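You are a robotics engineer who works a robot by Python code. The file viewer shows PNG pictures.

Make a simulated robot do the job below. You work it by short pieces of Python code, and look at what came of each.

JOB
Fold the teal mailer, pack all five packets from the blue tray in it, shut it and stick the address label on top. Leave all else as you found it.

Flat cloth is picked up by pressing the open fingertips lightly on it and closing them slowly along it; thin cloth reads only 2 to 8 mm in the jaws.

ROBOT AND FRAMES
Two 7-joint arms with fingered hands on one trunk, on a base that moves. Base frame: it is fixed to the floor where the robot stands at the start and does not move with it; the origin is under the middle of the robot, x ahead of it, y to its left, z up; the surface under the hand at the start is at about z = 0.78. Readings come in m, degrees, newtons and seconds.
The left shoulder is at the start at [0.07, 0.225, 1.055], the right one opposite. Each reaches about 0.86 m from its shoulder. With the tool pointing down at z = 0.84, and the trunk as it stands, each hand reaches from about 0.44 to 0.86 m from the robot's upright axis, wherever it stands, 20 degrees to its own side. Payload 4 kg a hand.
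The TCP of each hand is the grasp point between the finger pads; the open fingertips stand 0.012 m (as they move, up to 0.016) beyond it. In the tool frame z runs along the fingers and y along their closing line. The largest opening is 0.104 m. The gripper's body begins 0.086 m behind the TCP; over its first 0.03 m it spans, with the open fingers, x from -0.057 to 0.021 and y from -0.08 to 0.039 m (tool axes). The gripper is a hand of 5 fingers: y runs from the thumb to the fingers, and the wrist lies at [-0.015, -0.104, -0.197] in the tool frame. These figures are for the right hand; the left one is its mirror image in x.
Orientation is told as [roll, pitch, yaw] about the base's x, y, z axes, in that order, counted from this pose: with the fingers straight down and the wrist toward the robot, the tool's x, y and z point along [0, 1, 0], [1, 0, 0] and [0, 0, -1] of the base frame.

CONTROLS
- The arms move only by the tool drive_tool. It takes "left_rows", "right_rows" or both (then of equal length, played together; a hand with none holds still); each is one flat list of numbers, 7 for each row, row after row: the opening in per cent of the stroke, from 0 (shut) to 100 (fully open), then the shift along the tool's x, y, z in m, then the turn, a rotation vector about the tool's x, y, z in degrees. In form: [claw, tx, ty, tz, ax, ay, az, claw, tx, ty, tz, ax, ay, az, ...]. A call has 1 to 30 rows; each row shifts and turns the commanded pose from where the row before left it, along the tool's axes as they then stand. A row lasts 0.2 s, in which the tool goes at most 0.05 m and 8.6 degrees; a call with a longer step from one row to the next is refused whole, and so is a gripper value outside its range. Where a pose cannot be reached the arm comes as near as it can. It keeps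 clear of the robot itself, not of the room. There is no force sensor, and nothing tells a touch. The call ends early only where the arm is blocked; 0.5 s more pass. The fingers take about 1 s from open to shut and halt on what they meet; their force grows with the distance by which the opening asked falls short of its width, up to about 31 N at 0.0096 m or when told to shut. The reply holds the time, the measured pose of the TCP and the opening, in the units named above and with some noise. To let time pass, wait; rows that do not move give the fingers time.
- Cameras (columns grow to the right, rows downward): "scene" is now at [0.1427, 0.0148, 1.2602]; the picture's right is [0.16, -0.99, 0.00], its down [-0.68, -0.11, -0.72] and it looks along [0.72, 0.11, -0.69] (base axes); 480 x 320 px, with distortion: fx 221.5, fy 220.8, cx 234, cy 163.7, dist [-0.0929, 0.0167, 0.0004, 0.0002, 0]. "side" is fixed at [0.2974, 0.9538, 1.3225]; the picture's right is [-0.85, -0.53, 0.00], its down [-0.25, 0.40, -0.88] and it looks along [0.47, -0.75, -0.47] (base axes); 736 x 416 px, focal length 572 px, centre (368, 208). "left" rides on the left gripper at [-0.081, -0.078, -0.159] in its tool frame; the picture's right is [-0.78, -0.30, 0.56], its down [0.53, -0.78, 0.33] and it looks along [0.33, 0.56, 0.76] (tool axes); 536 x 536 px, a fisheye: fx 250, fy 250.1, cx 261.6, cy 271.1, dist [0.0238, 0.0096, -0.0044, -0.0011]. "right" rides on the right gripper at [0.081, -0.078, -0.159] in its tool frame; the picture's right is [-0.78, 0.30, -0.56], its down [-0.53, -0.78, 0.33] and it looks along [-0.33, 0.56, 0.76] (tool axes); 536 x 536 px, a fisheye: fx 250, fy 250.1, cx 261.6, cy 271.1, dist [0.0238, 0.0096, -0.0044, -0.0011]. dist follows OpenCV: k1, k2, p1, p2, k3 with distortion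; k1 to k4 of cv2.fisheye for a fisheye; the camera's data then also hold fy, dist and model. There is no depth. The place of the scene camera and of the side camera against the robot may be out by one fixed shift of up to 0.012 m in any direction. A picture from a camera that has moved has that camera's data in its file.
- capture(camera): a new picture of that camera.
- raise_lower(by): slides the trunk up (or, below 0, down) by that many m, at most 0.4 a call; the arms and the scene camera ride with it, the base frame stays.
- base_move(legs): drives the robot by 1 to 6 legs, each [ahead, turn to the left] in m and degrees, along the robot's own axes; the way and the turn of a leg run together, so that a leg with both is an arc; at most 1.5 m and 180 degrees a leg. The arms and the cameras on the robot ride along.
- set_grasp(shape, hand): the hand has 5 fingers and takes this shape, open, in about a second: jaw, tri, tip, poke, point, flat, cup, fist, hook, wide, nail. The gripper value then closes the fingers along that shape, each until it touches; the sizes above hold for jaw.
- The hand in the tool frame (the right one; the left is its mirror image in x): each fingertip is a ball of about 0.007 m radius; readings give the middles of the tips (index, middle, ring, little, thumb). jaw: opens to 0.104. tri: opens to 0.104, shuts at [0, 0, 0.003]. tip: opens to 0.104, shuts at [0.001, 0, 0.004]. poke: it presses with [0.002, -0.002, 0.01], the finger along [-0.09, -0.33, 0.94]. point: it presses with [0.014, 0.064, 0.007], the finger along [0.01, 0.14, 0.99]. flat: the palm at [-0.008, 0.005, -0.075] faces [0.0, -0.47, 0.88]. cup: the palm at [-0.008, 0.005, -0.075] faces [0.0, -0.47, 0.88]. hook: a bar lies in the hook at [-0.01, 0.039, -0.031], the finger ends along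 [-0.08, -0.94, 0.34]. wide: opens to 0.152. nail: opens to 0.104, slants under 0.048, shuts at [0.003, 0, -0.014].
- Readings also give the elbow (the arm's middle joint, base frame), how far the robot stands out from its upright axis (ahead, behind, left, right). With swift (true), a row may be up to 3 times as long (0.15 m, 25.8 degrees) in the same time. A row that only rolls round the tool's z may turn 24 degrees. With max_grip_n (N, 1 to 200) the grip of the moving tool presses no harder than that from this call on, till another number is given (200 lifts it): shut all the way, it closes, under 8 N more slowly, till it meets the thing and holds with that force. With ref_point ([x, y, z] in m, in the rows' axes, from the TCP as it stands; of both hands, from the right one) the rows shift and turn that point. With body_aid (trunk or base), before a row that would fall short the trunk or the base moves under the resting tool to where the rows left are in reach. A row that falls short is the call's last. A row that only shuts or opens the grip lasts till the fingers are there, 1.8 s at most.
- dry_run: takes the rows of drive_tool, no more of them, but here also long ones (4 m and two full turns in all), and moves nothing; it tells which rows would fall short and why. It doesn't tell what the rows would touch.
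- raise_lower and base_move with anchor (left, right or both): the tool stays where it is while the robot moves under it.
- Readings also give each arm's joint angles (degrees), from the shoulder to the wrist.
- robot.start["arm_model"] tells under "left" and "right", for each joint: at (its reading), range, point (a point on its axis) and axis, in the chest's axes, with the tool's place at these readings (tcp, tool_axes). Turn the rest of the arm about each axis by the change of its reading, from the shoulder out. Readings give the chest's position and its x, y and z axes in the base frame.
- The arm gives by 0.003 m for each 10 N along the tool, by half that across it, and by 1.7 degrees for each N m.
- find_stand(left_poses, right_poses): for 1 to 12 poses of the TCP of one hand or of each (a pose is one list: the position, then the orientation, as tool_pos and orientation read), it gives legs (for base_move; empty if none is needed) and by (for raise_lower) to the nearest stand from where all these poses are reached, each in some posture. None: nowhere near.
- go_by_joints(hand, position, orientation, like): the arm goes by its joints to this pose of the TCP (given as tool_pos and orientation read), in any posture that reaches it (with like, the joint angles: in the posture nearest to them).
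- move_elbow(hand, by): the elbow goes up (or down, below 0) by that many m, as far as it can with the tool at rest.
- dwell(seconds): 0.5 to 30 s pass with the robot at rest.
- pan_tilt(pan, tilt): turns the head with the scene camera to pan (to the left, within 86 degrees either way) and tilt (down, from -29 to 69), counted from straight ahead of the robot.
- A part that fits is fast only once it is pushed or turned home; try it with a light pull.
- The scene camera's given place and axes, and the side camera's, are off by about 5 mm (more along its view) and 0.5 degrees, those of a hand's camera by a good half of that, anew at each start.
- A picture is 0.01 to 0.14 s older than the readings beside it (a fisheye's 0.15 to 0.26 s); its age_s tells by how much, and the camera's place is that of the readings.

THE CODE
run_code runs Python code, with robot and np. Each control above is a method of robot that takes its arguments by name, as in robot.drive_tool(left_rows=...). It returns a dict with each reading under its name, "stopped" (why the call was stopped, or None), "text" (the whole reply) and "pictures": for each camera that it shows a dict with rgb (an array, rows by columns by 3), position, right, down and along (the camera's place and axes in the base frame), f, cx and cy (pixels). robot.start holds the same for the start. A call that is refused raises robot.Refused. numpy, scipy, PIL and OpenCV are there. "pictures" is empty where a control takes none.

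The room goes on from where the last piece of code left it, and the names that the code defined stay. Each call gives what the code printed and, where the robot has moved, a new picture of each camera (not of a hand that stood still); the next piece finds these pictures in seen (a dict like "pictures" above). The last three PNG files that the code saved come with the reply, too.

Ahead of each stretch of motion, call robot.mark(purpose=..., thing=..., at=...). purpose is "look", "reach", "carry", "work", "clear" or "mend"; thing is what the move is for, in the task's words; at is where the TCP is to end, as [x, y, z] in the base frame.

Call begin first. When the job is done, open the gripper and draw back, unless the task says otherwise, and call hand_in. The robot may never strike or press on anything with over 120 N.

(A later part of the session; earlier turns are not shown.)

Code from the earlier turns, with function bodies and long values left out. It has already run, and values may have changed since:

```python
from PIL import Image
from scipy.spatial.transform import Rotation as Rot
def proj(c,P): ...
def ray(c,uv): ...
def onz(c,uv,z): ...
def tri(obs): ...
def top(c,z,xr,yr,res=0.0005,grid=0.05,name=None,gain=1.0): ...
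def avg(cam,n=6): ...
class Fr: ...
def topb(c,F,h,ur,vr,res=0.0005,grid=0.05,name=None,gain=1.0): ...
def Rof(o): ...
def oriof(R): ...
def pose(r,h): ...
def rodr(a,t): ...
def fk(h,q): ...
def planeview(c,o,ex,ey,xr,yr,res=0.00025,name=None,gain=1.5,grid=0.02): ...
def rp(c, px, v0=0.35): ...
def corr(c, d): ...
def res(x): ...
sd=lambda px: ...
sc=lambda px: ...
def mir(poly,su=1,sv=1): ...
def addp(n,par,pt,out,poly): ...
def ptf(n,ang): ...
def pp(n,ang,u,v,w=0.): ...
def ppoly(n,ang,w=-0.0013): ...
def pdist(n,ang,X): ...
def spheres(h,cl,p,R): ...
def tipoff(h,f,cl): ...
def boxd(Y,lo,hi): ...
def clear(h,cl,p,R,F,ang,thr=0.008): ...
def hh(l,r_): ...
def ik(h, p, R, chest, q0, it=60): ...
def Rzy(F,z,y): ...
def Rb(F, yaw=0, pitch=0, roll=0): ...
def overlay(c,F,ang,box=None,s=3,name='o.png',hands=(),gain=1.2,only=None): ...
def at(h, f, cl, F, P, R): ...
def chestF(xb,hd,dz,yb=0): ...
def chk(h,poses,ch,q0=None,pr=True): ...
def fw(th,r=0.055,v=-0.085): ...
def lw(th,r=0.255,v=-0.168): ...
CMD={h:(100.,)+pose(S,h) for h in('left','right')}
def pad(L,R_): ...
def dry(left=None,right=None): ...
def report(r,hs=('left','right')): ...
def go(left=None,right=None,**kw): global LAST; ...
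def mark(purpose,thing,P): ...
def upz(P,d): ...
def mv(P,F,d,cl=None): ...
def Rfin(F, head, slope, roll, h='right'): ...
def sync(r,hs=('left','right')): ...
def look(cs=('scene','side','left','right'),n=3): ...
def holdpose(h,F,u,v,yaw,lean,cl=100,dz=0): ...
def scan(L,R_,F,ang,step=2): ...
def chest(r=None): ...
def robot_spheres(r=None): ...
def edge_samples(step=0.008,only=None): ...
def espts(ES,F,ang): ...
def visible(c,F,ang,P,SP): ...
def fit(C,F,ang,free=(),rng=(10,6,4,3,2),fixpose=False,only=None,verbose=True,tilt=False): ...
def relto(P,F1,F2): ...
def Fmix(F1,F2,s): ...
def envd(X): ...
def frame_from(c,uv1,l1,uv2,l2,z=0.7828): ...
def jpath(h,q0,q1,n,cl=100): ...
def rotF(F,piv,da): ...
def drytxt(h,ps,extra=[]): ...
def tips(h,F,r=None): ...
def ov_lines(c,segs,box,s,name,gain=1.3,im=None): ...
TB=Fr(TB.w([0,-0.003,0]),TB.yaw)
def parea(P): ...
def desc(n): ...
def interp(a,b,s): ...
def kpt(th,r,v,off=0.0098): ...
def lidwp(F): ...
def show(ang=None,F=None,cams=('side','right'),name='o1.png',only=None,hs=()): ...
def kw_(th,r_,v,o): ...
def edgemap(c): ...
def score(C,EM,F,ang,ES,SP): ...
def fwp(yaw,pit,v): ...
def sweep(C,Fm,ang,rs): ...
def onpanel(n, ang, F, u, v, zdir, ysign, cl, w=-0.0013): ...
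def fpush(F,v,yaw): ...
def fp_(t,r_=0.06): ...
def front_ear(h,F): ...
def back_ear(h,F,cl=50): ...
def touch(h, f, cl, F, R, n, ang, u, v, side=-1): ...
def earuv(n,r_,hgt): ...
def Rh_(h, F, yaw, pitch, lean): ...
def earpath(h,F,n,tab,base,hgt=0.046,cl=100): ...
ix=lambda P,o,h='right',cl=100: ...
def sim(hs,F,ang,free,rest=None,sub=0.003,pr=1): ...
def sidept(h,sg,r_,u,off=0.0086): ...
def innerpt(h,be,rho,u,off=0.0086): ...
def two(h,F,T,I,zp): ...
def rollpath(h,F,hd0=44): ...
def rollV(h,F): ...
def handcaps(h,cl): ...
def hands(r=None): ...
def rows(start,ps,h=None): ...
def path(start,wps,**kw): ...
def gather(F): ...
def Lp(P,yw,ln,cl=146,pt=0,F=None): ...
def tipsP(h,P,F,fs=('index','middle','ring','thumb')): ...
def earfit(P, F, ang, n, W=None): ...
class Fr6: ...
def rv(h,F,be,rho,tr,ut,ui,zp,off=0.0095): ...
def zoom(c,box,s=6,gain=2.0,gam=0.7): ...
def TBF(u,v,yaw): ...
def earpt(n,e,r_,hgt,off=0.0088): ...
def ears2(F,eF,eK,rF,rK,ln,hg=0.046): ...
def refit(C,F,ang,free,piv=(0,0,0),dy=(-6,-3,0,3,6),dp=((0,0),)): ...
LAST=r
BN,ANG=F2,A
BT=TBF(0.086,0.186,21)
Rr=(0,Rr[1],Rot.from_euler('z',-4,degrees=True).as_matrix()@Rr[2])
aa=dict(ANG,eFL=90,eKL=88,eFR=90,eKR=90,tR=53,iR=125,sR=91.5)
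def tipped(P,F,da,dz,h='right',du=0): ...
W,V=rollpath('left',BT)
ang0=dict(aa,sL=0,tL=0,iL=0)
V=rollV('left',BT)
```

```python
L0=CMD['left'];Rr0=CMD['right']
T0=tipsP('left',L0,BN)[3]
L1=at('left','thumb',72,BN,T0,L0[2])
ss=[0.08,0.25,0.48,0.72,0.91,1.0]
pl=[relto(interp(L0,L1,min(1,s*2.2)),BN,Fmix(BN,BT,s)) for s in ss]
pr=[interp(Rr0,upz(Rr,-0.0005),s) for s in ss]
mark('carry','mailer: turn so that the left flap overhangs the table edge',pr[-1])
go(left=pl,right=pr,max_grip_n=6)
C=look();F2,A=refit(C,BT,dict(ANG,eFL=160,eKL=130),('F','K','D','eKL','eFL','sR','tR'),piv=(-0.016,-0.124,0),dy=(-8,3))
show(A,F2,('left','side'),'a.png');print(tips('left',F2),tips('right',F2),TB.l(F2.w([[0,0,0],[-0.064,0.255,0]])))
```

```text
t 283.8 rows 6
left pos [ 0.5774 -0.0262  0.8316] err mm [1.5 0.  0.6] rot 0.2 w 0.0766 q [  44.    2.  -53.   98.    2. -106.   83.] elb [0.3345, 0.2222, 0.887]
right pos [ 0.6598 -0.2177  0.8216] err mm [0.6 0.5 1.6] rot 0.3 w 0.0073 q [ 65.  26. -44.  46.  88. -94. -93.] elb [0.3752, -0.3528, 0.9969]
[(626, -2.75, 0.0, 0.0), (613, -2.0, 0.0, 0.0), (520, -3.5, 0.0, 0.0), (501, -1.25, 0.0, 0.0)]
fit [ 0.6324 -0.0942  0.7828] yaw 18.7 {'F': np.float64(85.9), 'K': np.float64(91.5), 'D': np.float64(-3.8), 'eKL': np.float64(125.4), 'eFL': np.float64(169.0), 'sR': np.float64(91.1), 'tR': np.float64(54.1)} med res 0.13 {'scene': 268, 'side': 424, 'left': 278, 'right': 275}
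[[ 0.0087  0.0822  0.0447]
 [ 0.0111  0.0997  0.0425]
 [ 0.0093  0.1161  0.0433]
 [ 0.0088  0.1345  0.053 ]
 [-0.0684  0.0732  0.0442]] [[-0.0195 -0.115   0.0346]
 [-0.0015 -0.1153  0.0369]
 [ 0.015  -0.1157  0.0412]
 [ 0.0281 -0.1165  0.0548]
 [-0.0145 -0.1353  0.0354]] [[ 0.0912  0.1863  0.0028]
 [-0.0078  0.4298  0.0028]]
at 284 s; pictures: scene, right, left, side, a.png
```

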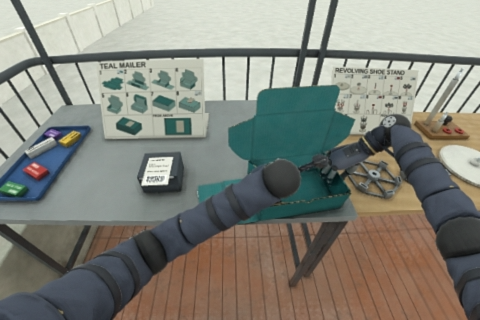

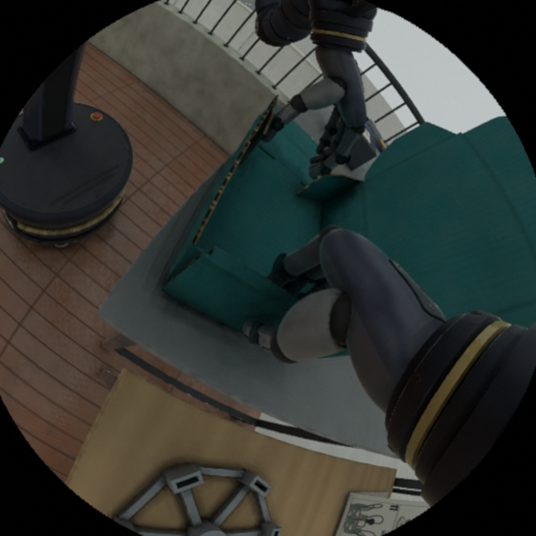

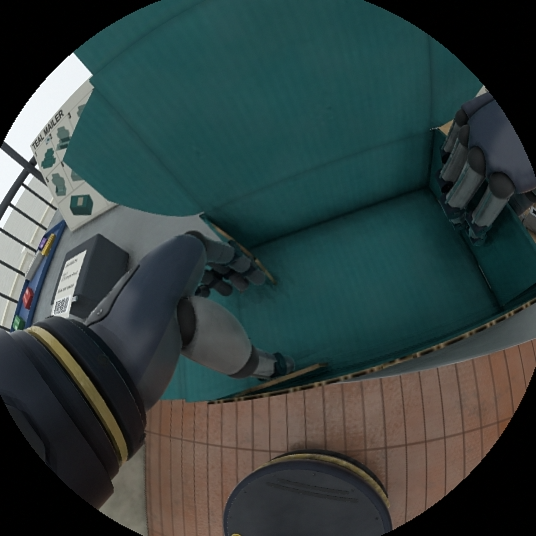

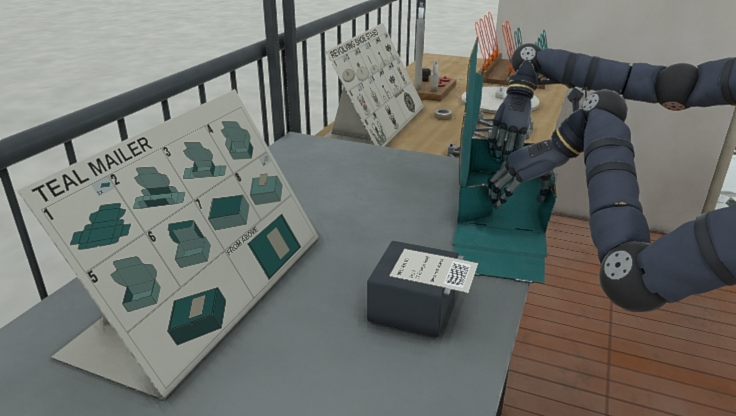

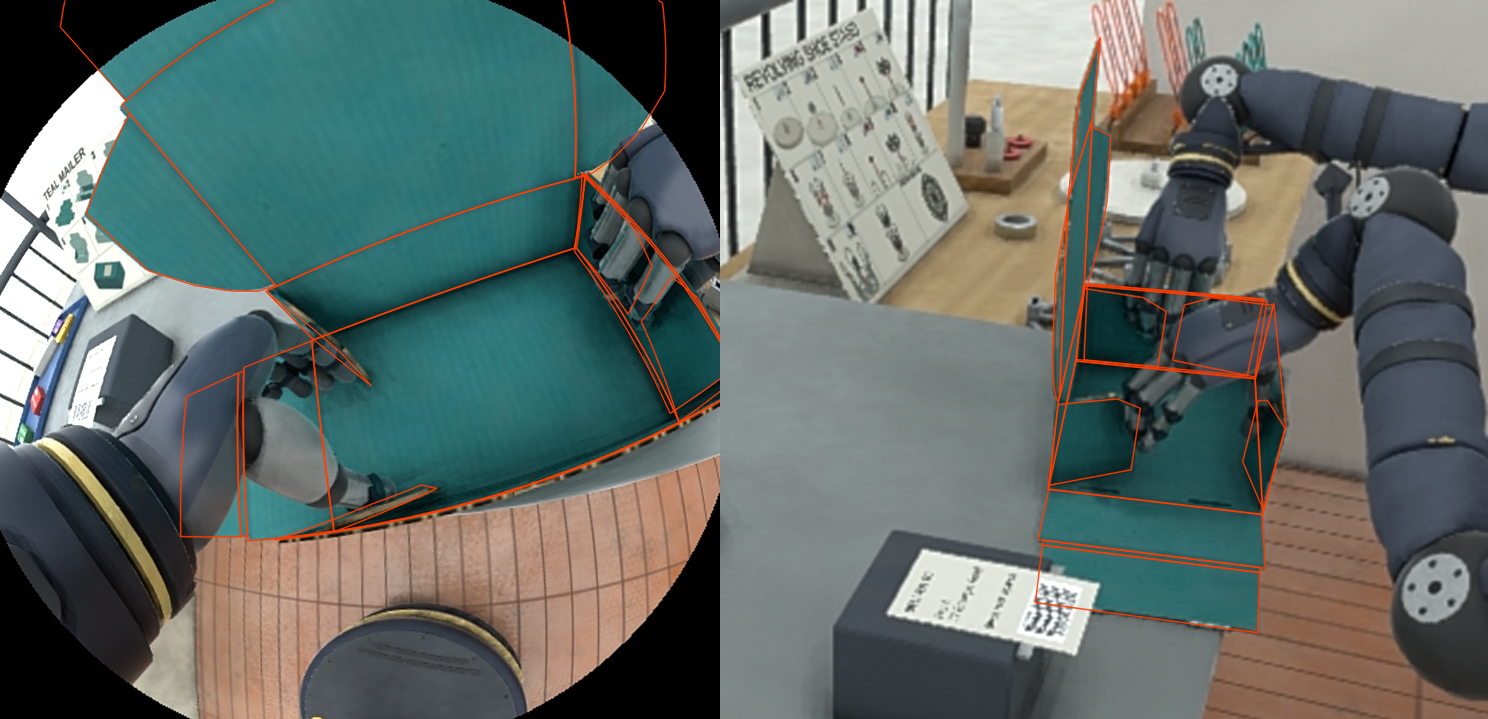

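```python
BN,ANG=F2,A
BT=Fr(BN.w([-0.013,0,0]),BN.yaw)
La=relto(CMD['left'],BN,Fr(BN.w([-0.015,0,0]),BN.yaw));Ra=relto(CMD['right'],BN,BT)
pl=[interp(CMD['left'],La,s) for s in(0.3,0.75,1)];pr=[interp(CMD['right'],Ra,s) for s in(0.3,0.75,1)]
W,V=rollpath('left',BT)
Lb=mv(La,BT,[0.016,0.020,0.018],cl=62);Lc=mv(La,BT,[0.016,0.04,0.055],cl=62)
Ld=interp(Lc,W[0],0.45);Ld=(80,BT.w([-0.07,0.20,0.125]),Ld[2])
pl+=path(La,[Lb,Lc,Ld],v=0.022,w=7)
Rb_=tipped(Ra,BT,24,-0.011)
pr+=path(Ra,[Rb_],v=0.004,w=3.5)
print(len(pl),len(pr));scan(pl,pr,BT,dict(ANG,eFL=100,eKL=110),step=3)
print(drytxt('left',pl),drytxt('right',pr))
```

```text
13 10
0 ['eKL:middleM -9'] ['eFR:thumbT -5', 'eKR:littleT 1', 'sR:ringT -2', 'tR:littleM 6', 'iR:middleT -8'] cam-palm 143
3 ['eKL:indexT -2'] ['eFR:thumbT -7', 'eKR:littleT 1', 'sR:ringT -2', 'tR:littleM 5', 'iR:middleT -8'] cam-palm 153
6 [] ['eFR:thumbT -7', 'eKR:littleT 2', 'sR:ringT -2', 'tR:littleM 4', 'iR:middleT -8'] thumbT-palm 186
9 [] ['eFR:thumbT -7', 'eKR:ringT 2', 'sR:ringT -2', 'tR:palm 3', 'iR:middleT -8'] thumbT-palm 222
12 [] ['eFR:thumbT -7', 'eKR:ringT 2', 'sR:ringT -2', 'tR:palm 3', 'iR:middleT -8'] indexT-palm 274
12 [] ['eFR:thumbT -7', 'eKR:ringT 2', 'sR:ringT -2', 'tR:palm 3', 'iR:middleT -8'] indexT-palm 274
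every row is in reach every row is in reach
at 284 s; pictures: scene, side
```

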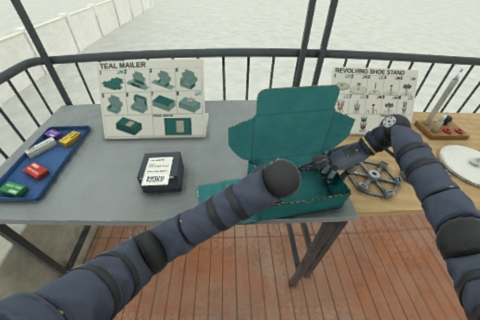

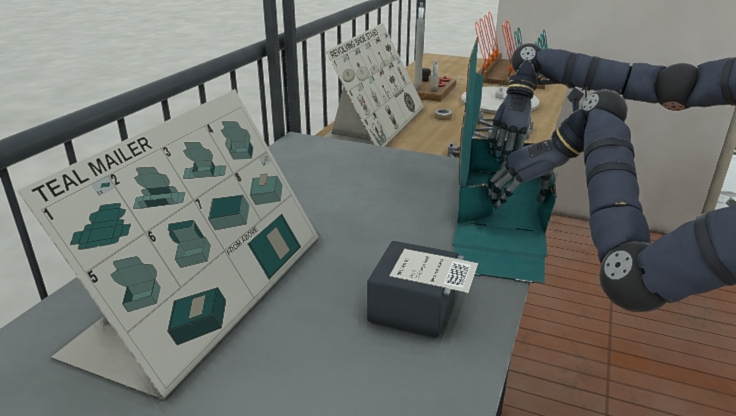

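```python
mark('work','right inner wall: bring the palm over its top; left hand lets the ears go',pr[-1])
go(left=pl,right=pr,max_grip_n=5)
C=look();F2,A=refit(C,BT,dict(ANG,eFL=100,eKL=120),('F','K','D','sR','tR'),piv=(-0.016,-0.124,0),dy=(-6,4))
A=sweep(C,F2,A,dict(eFL=(60,140),eKL=(60,140)));F2,A=fit(C,F2,A,('F','K','D','sR','tR','eFL','eKL'))
show(A,F2,('left','side'),'a.png');print(tips('right',F2),TB.l(F2.w([[0,0,0],[-0.064,0.255,0]])))
Image.fromarray(zoom(C['right'],(100,180,340,400),4,2.2)).save('b.png')
```

```text
t 287.1 rows 13
left pos [0.4913 0.0672 0.9096] err mm [ 1.6 -1.5  1.8] rot 0.2 w 0.082 q [  45.   32.  -69.  140.   -9. -102.   94.] elb [0.3029, 0.3874, 0.9136]
right pos [ 0.6468 -0.2232  0.8113] err mm [ 1.6 -0.2  1.5] rot 0.5 w 0.008 q [  46.   39.  -36.   75.   92.  -74. -100.] elb [0.2966, -0.4213, 0.9433]
[(828, 0.0, 0.0, 0.0), (762, -0.75, 0.0, 0.0), (757, 0.75, 0.0, 0.0), (642, 1.5, 0.0, 0.0)]
fit [ 0.6199 -0.1     0.7828] yaw 18.7 {'F': np.float64(86.4), 'K': np.float64(91.4), 'D': np.float64(-4.1), 'sR': np.float64(91.4), 'tR': np.float64(48.2)} med res 0.17 {'scene': 380, 'side': 438, 'left': 450, 'right': 277}
eFL [(100.5, 60)]; eKL [(85.5, 81), (139.5, 0)]; 
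fit [ 0.6198 -0.1004  0.7828] yaw 18.6 {'F': np.float64(86.3), 'K': np.float64(91.1), 'D': np.float64(-3.7), 'sR': np.float64(91.5), 'tR': np.float64(47.4), 'eFL': np.float64(99.7), 'eKL': np.float64(84.3)} med res 0.17 {'scene': 383, 'side': 448, 'left': 465, 'right': 286}
[[-0.0167 -0.115   0.0221]
 [-0.0019 -0.1144  0.0316]
 [ 0.0115 -0.1148  0.0423]
 [ 0.0179 -0.1155  0.06  ]
 [-0.0129 -0.136   0.0248]] [[ 0.0777  0.1825  0.0028]
 [-0.0211  0.4261  0.0028]]
at 287 s; pictures: scene, right, left, side, a.png, b.png
```

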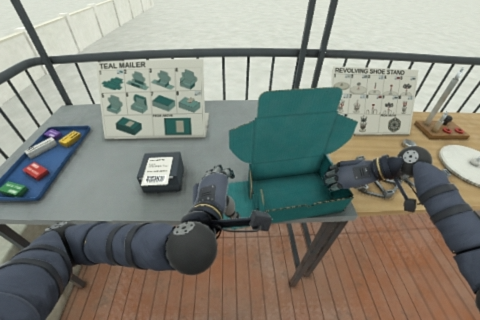

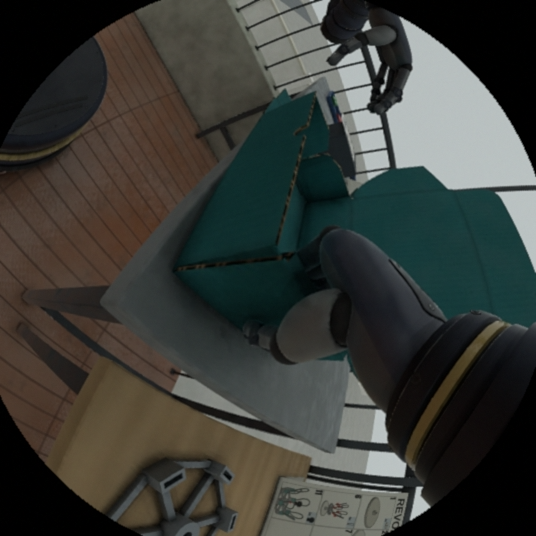

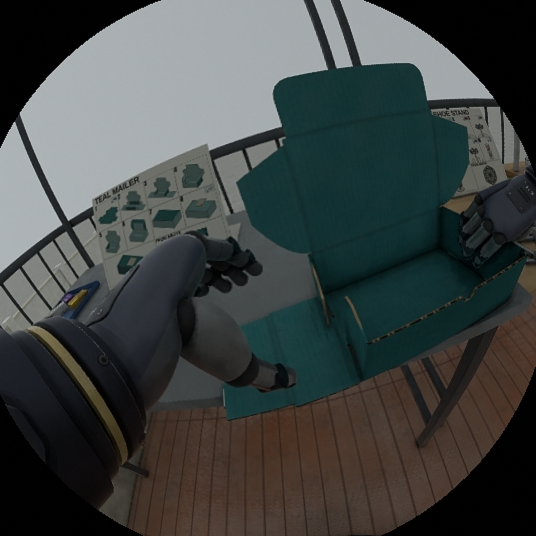

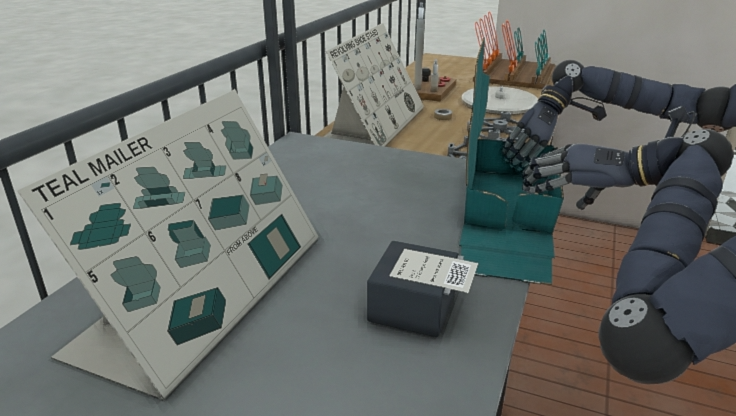

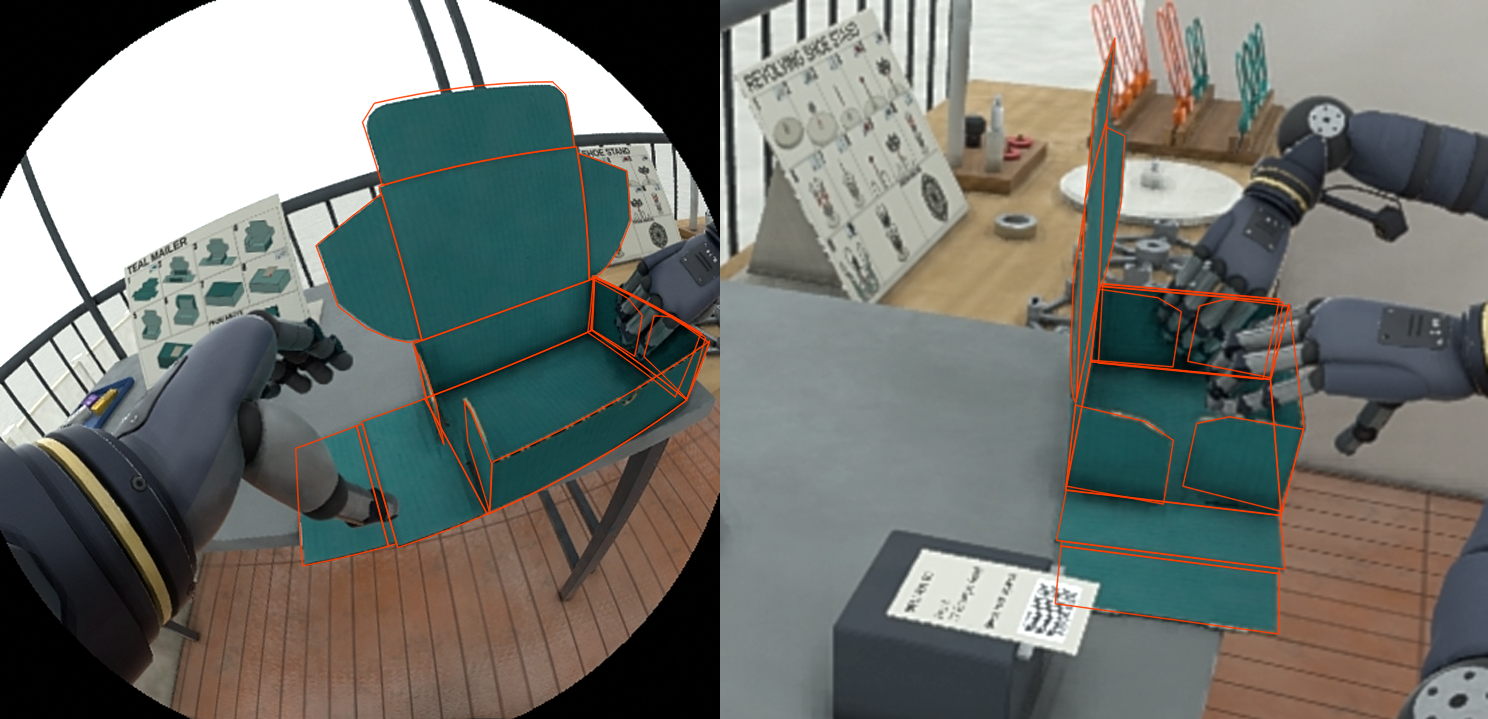

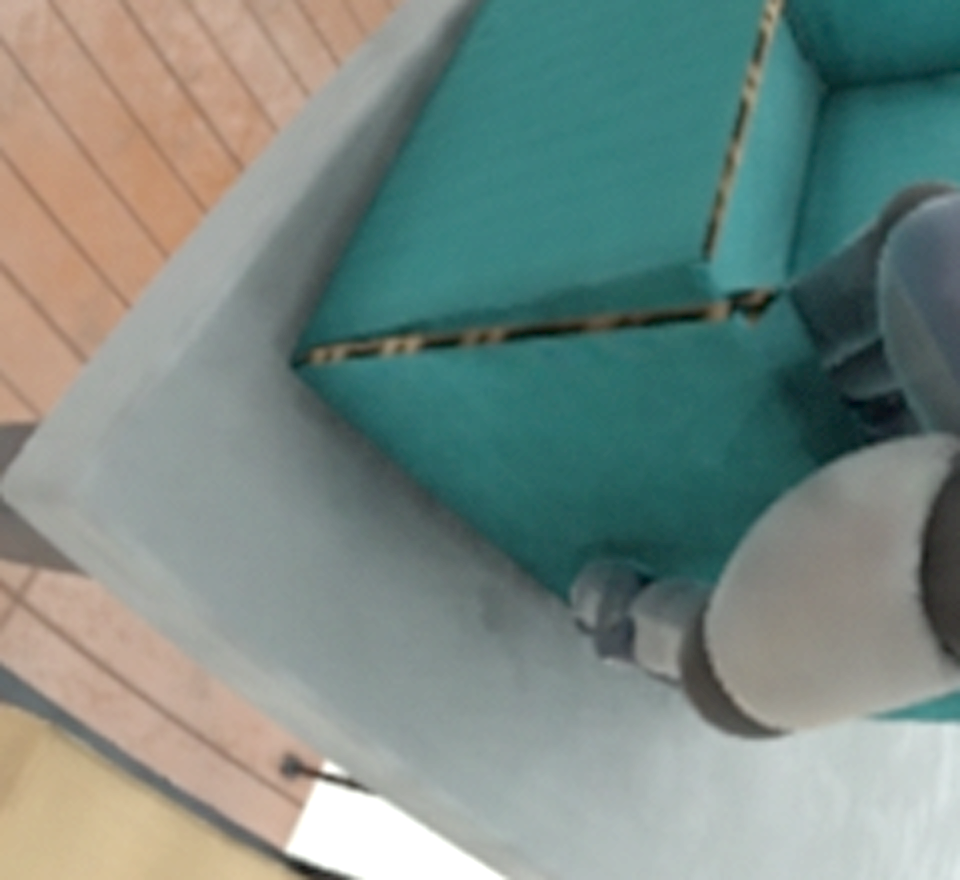

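```python
BN,ANG=F2,A
P0=CMD['right'];pr=[upz(P0,-d) for d in(0.003,0.006,0.009,0.009)]
mark('work','right inner wall: press its top down',pr[-1])
r=go(right=pr)
print([l for l in r['text'].split('\n') if not any(l.startswith(k) for k in('left','right','time','trunk','robot','stands','chest','head'))])
C=look(n=5);F2,A=fit(C,BN,ANG,('F','K','D','sR','tR','eFL','eKL'));print(tips('right',F2))
Image.fromarray(np.hstack([zoom(C['right'],(160,210,340,360),5,2.2),zoom(C['left'],(420,190,536,315),6,2.2)])).save('b.png')
```

```text
t 288.3 rows 4
left pos [0.4912 0.0675 0.9098] err mm [ 1.5 -1.2  2. ] rot 0.3 w 0.082 q [  45.   32.  -69.  140.   -9. -102.   94.] elb [0.3064, 0.3854, 0.9129]
right pos [ 0.6469 -0.2244  0.8041] err mm [ 1.7 -1.4  3.3] rot 0.3 w 0.008 q [  46.   39.  -36.   75.   92.  -73. -100.] elb [0.2978, -0.4224, 0.9413]
[]
fit [ 0.6197 -0.1     0.7828] yaw 18.6 {'F': np.float64(86.8), 'K': np.float64(90.8), 'D': np.float64(-3.4), 'sR': np.float64(91.1), 'tR': np.float64(47.9), 'eFL': np.float64(101.3), 'eKL': np.float64(83.9)} med res 0.18 {'scene': 381, 'side': 449, 'left': 468, 'right': 267}
[[-0.016  -0.1175  0.0151]
 [-0.0022 -0.116   0.0245]
 [ 0.0112 -0.1165  0.0352]
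 [ 0.0178 -0.1175  0.0541]
 [-0.0132 -0.1377  0.0176]]
at 288 s; pictures: scene, right, side, b.png
```

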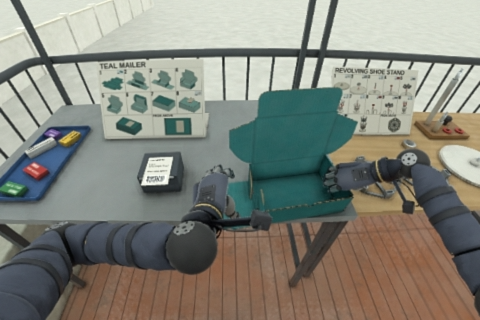

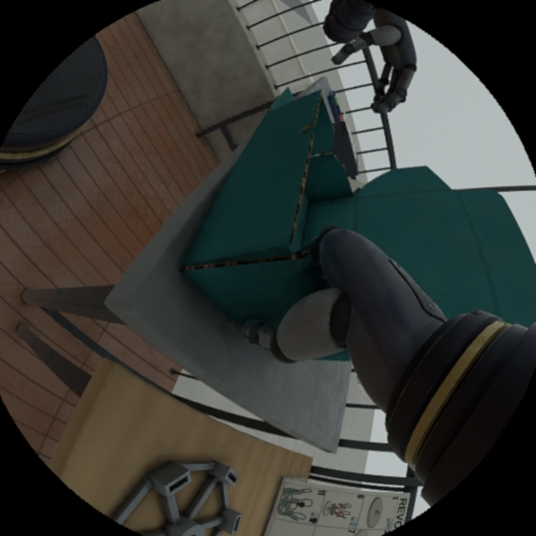

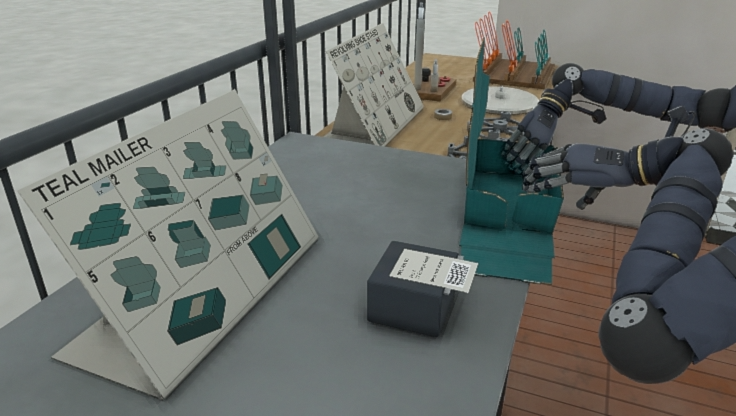

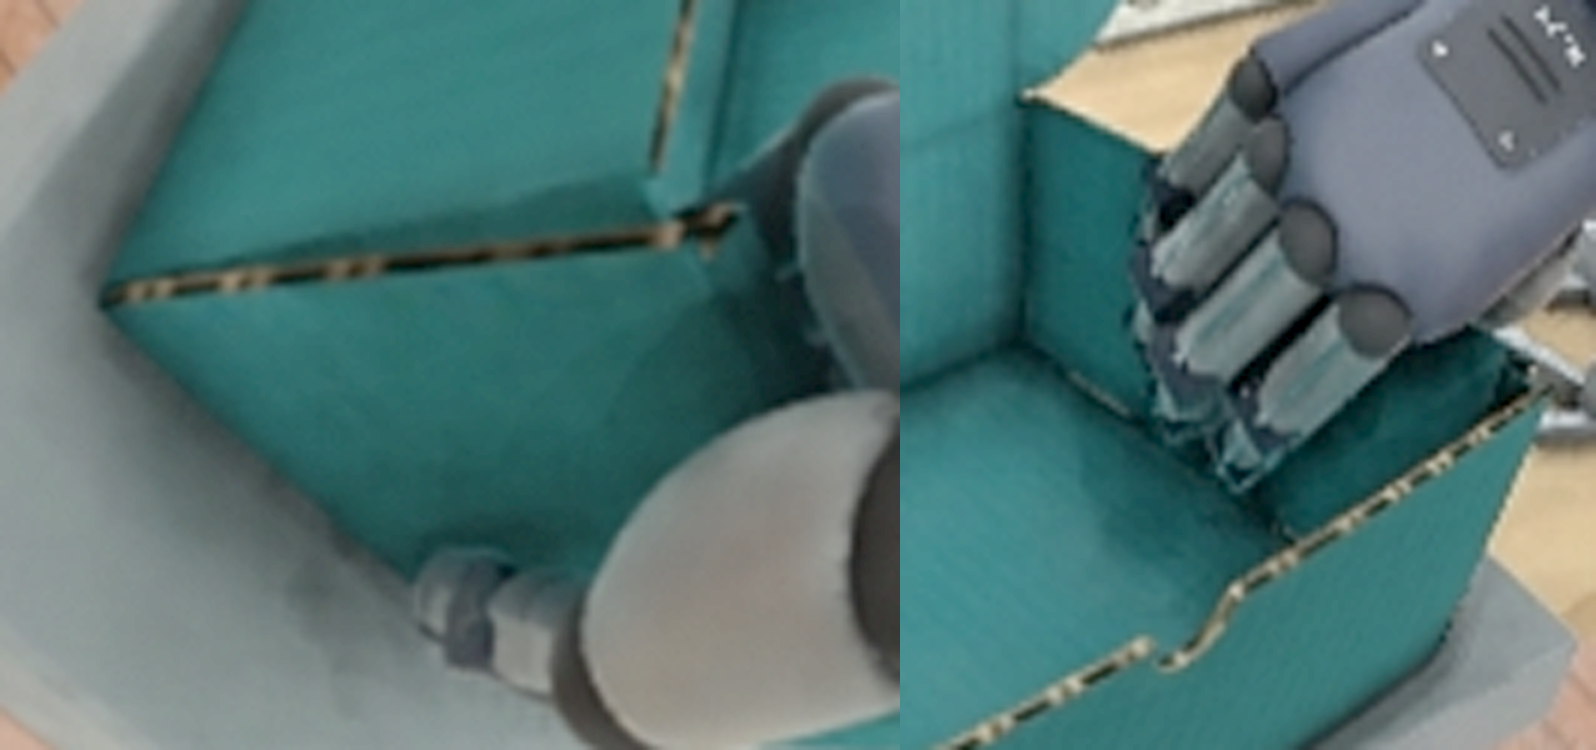

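```python
ims=[]
for t_ in (48,88):
    a=dict(A,tR=t_,iR=178-t_)
    ims.append(overlay(C['right'],F2,a,(270,225,335,290),12,None,gain=3.2,only=('sR','tR','iR')))
Image.fromarray(np.hstack(ims)).save('a.png')
Image.fromarray(np.hstack([zoom(C['right'],(270,225,335,290),12,2.5),zoom(C['side'],(490,130,570,195),12,2.0)])).save('b.png')
print(F2.l(C['right']['position']))
```

```text
[-0.1668 -0.1956  0.1194]
at 288 s; pictures: a.png, b.png
```

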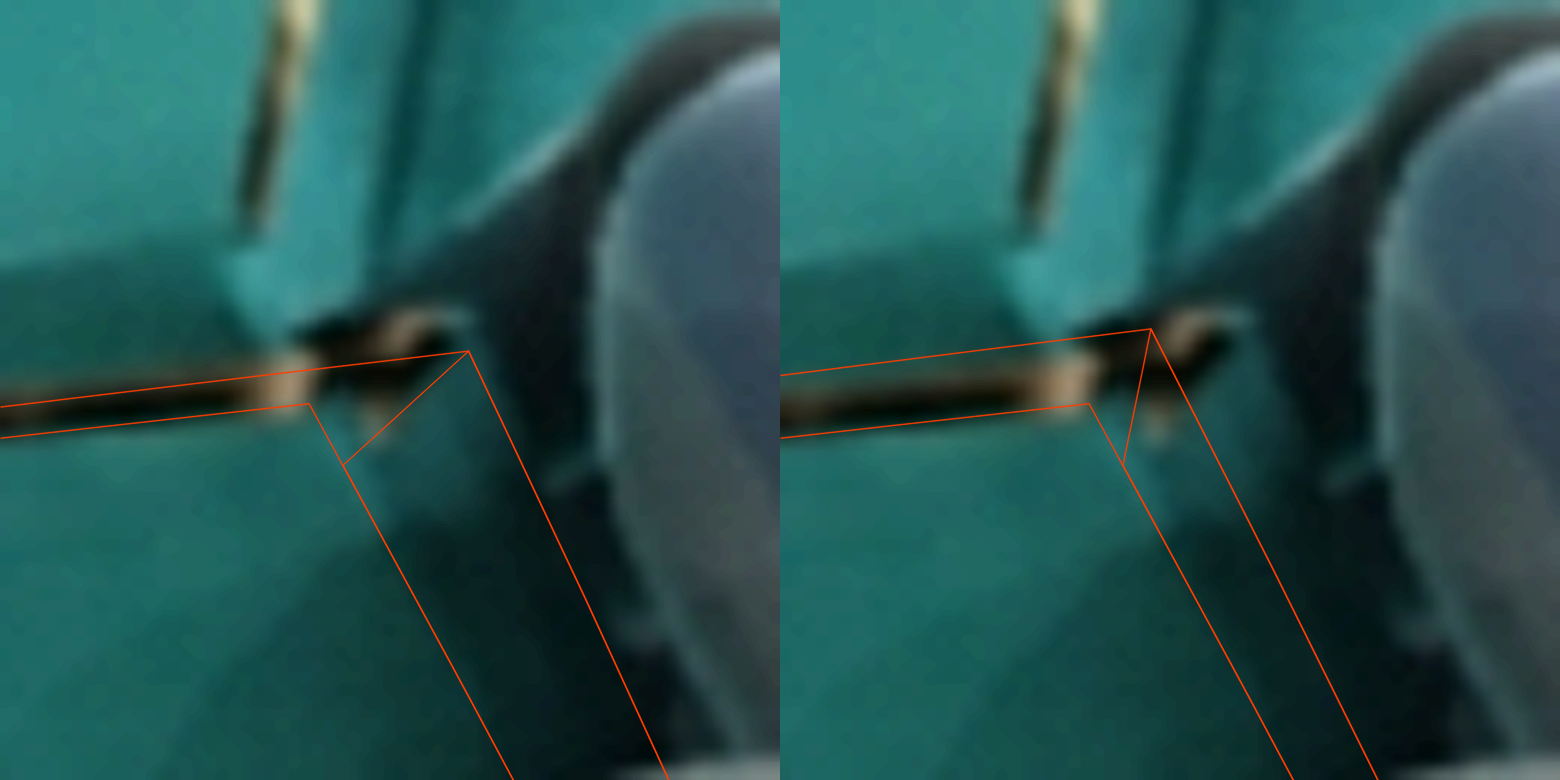

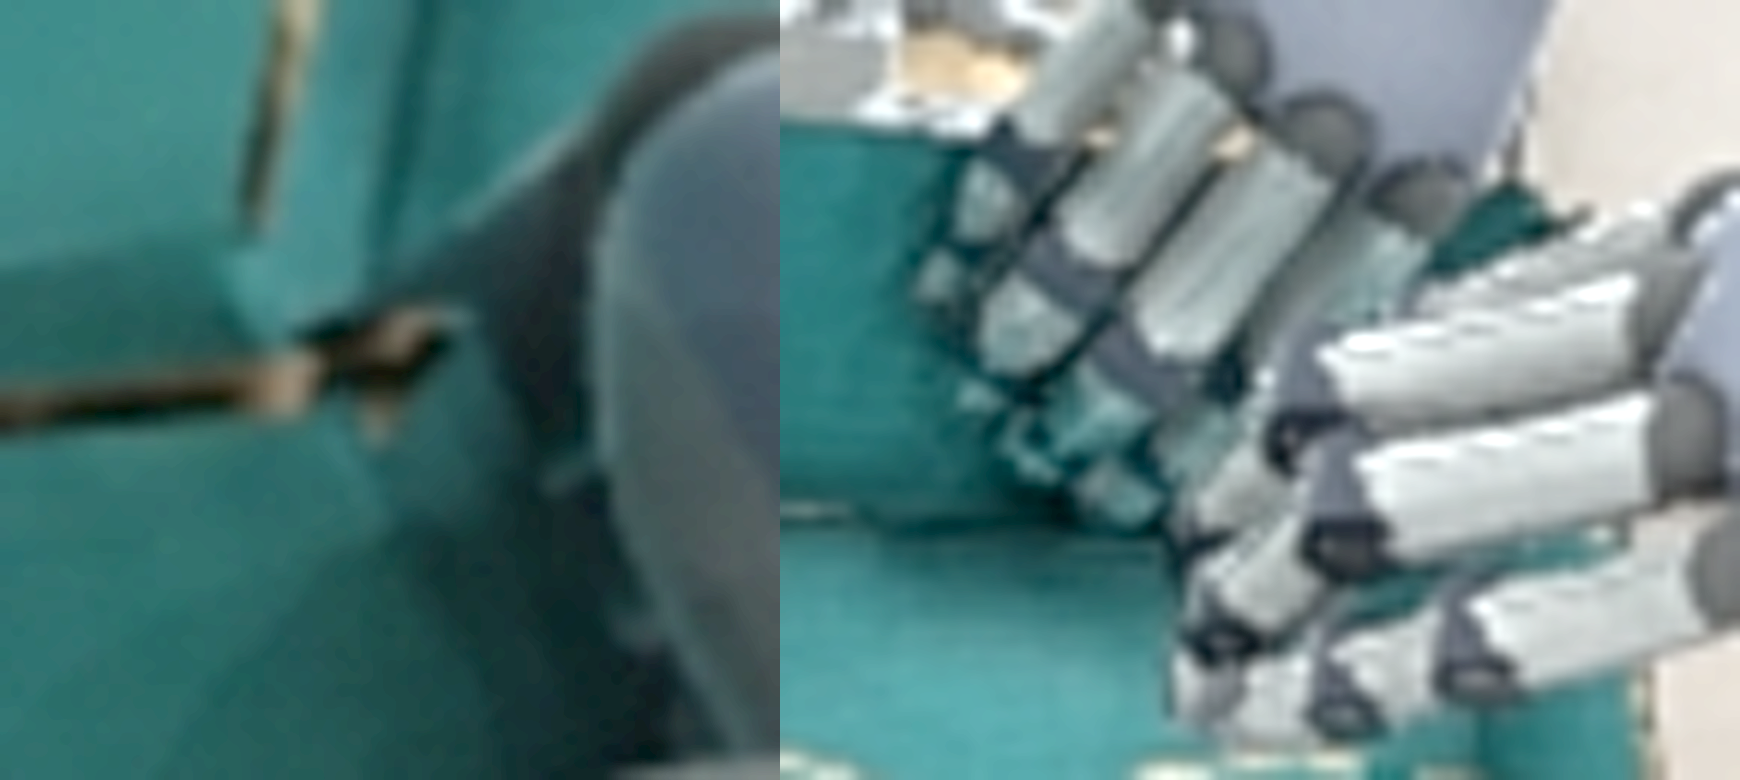

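```python
BN,ANG=F2,A
P0=CMD['right'];pr=[tipped(P0,BN,6*s,-0.003*s) for s in(0.33,0.66,1,1)]
mark('work','right inner wall: press its top down',pr[-1])
r=go(right=pr)
print([l for l in r['text'].split('\n') if not any(l.startswith(k) for k in('left','right','time','trunk','robot','stands','chest','head'))])
C=look(n=5);F2,A=fit(C,BN,ANG,('F','K','D','sR','tR','eFL','eKL'));print(tips('right',F2))
Image.fromarray(np.hstack([zoom(C['right'],(260,225,340,300),10,2.5),zoom(C['left'],(420,190,536,315),6,2.2)])).save('b.png')
```

```text
t 289.2 rows 4
left pos [0.4911 0.0675 0.9099] err mm [ 1.4 -1.2  2.1] rot 0.3 w 0.082 q [  45.   32.  -69.  140.   -9. -102.   94.] elb [0.3064, 0.3854, 0.9129]
right pos [ 0.6465 -0.2232  0.8011] err mm [ 1.7 -0.1  3.3] rot 0.2 w 0.0083 q [  41.   40.  -34.   78.   93.  -68. -104.] elb [0.2772, -0.4285, 0.9325]
[]
fit [ 0.6197 -0.1005  0.7828] yaw 18.6 {'F': np.float64(86.7), 'K': np.float64(89.9), 'D': np.float64(-1.9), 'sR': np.float64(90.8), 'tR': np.float64(46.8), 'eFL': np.float64(101.4), 'eKL': np.float64(83.2)} med res 0.19 {'scene': 377, 'side': 452, 'left': 464, 'right': 200}
[[-0.0155 -0.1141  0.0115]
 [-0.0022 -0.1144  0.0228]
 [ 0.0099 -0.115   0.0348]
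 [ 0.0147 -0.1149  0.0537]
 [-0.0121 -0.1358  0.016 ]]
at 289 s; pictures: scene, right, side, b.png
```

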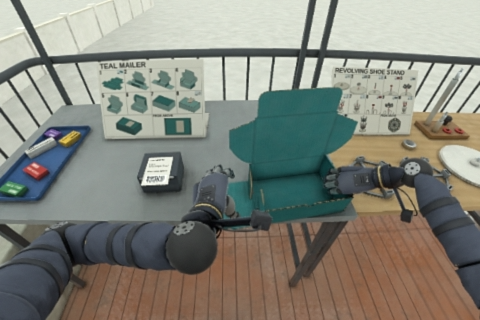

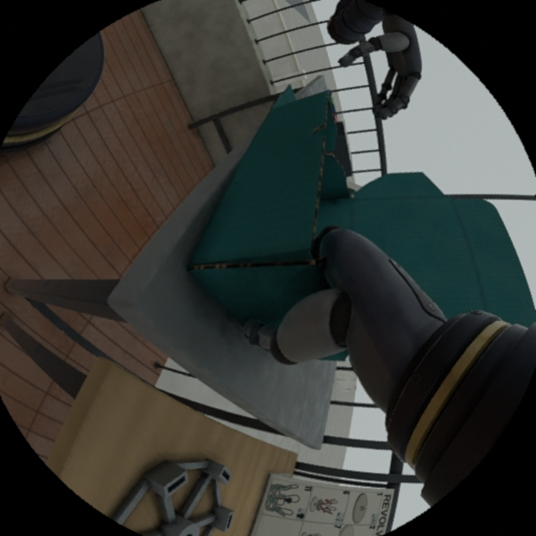

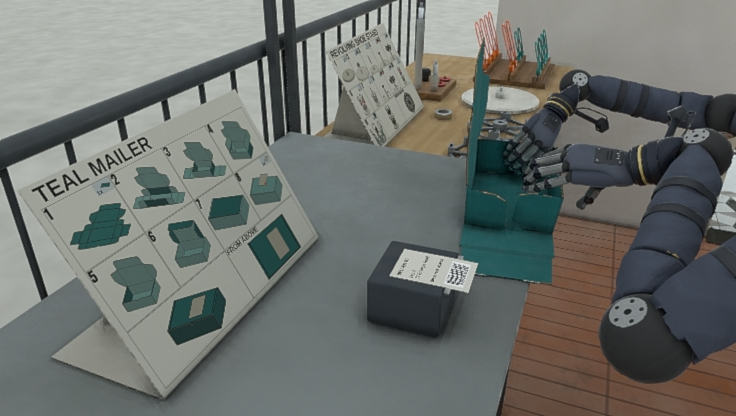

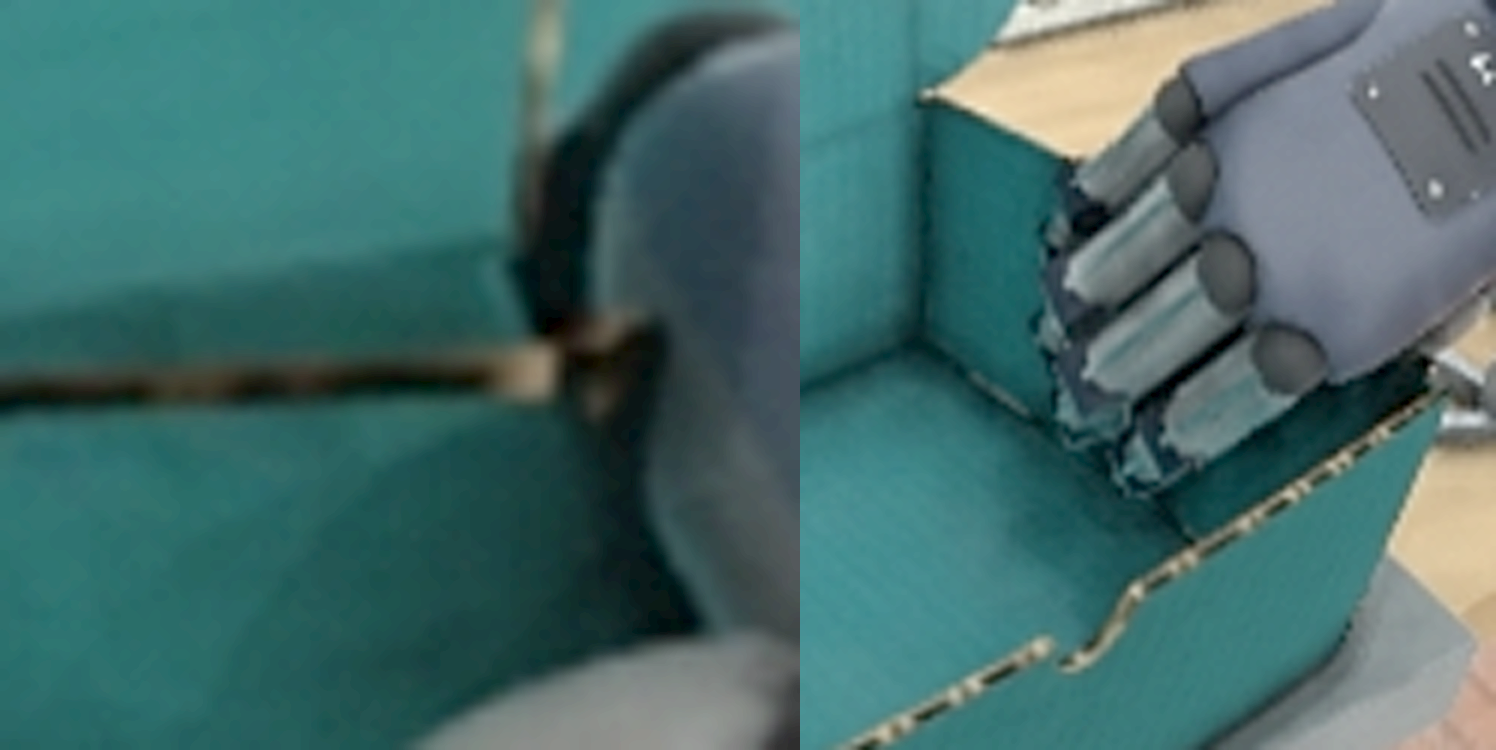

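```python
ims=[]
for t_ in (48,88):
    a=dict(A,tR=t_,iR=178-t_)
    ims.append(overlay(C['right'],F2,a,(290,235,340,285),15,None,gain=4,only=('sR','tR','iR')))
Image.fromarray(np.hstack(ims)).save('a.png')
p,R=pose(LAST,'right')
for x in(-0.04,-0.02,-0.008,0.005,0.012,0.02): print(x,F2.l(p+R@[x,0.005,-0.075]).round(4))
Image.fromarray(np.hstack([zoom(C['side'],(480,115,570,195),10,2.0),zoom(C['scene'],(315,150,385,230),10,1.5)])).save('b.png')
```

```text
-0.04 [-0.0233 -0.1236  0.1029]
-0.02 [-0.0397 -0.1218  0.0916]
-0.008 [-0.0495 -0.1208  0.0847]
0.005 [-0.0602 -0.1196  0.0774]
0.012 [-0.0659 -0.119   0.0734]
0.02 [-0.0724 -0.1183  0.0689]
at 289 s; pictures: a.png, b.png
```

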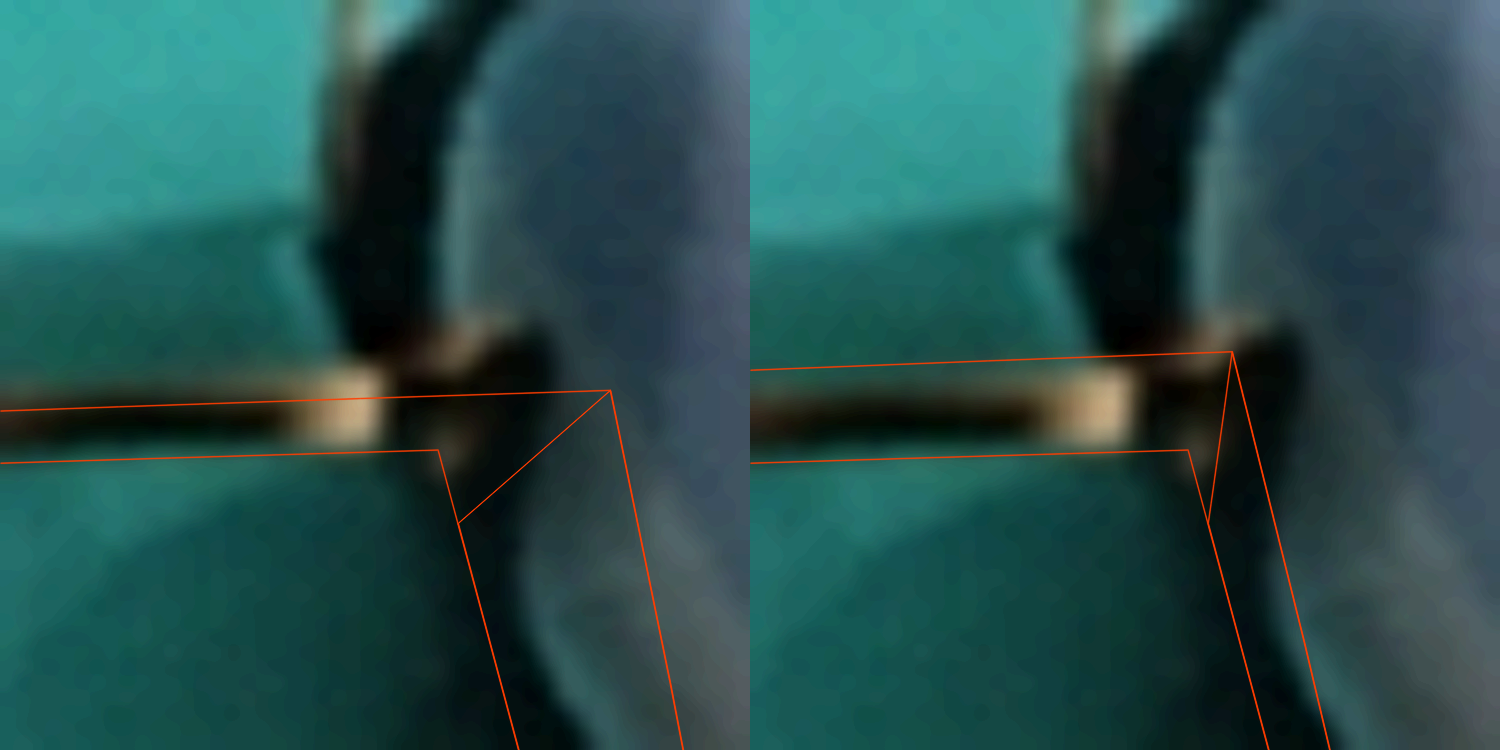

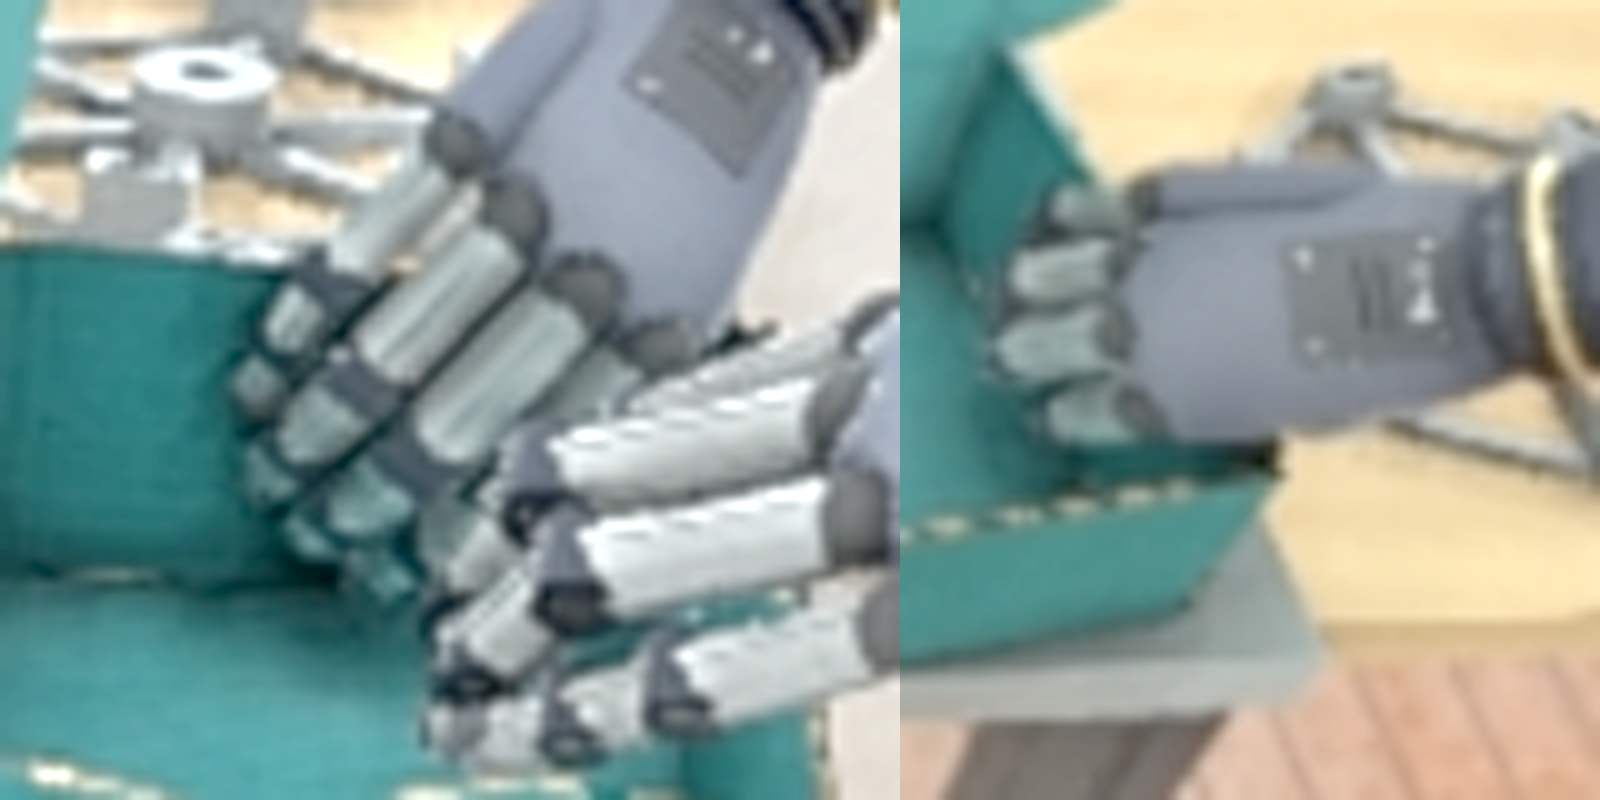

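```python
BN,ANG=F2,A
P0=CMD['right'];pr=[tipped(P0,BN,4*s,-0.002*s) for s in(0.5,1,1)]
r=go(right=pr)
print([l for l in r['text'].split('\n') if not any(l.startswith(k) for k in('left','right','time','trunk','robot','stands','chest','head'))])
C=look(n=5);F2,A=fit(C,BN,ANG,('F','K','D','sR','eFL','eKL'));print(tips('right',F2))
Image.fromarray(np.hstack([zoom(C['right'],(280,225,360,300),10,2.5),zoom(C['left'],(420,190,536,315),6,2.2)])).save('b.png')
```

```text
t 289.9 rows 3
left pos [0.4913 0.0684 0.9102] err mm [ 1.6 -0.3  2.4] rot 0.4 w 0.082 q [  45.   32.  -69.  140.   -9. -102.   94.] elb [0.3011, 0.3855, 0.9132]
right pos [ 0.6465 -0.2237  0.8026] err mm [ 2.  -0.5  6.7] rot 1.1 w 0.0082 q [  39.   41.  -32.   80.   93.  -66. -106.] elb [0.2703, -0.4311, 0.924]
[]
fit [ 0.6192 -0.0998  0.7828] yaw 18.7 {'F': np.float64(85.9), 'K': np.float64(90.5), 'D': np.float64(-1.5), 'sR': np.float64(91.1), 'eFL': np.float64(101.6), 'eKL': np.float64(84.2)} med res 0.21 {'scene': 374, 'side': 454, 'left': 469, 'right': 213}
[[-0.0151 -0.1154  0.0129]
 [-0.0025 -0.1157  0.0248]
 [ 0.009  -0.1163  0.0375]
 [ 0.0129 -0.1162  0.0566]
 [-0.0124 -0.1375  0.0172]]
at 290 s; pictures: scene, right, side, b.png
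```

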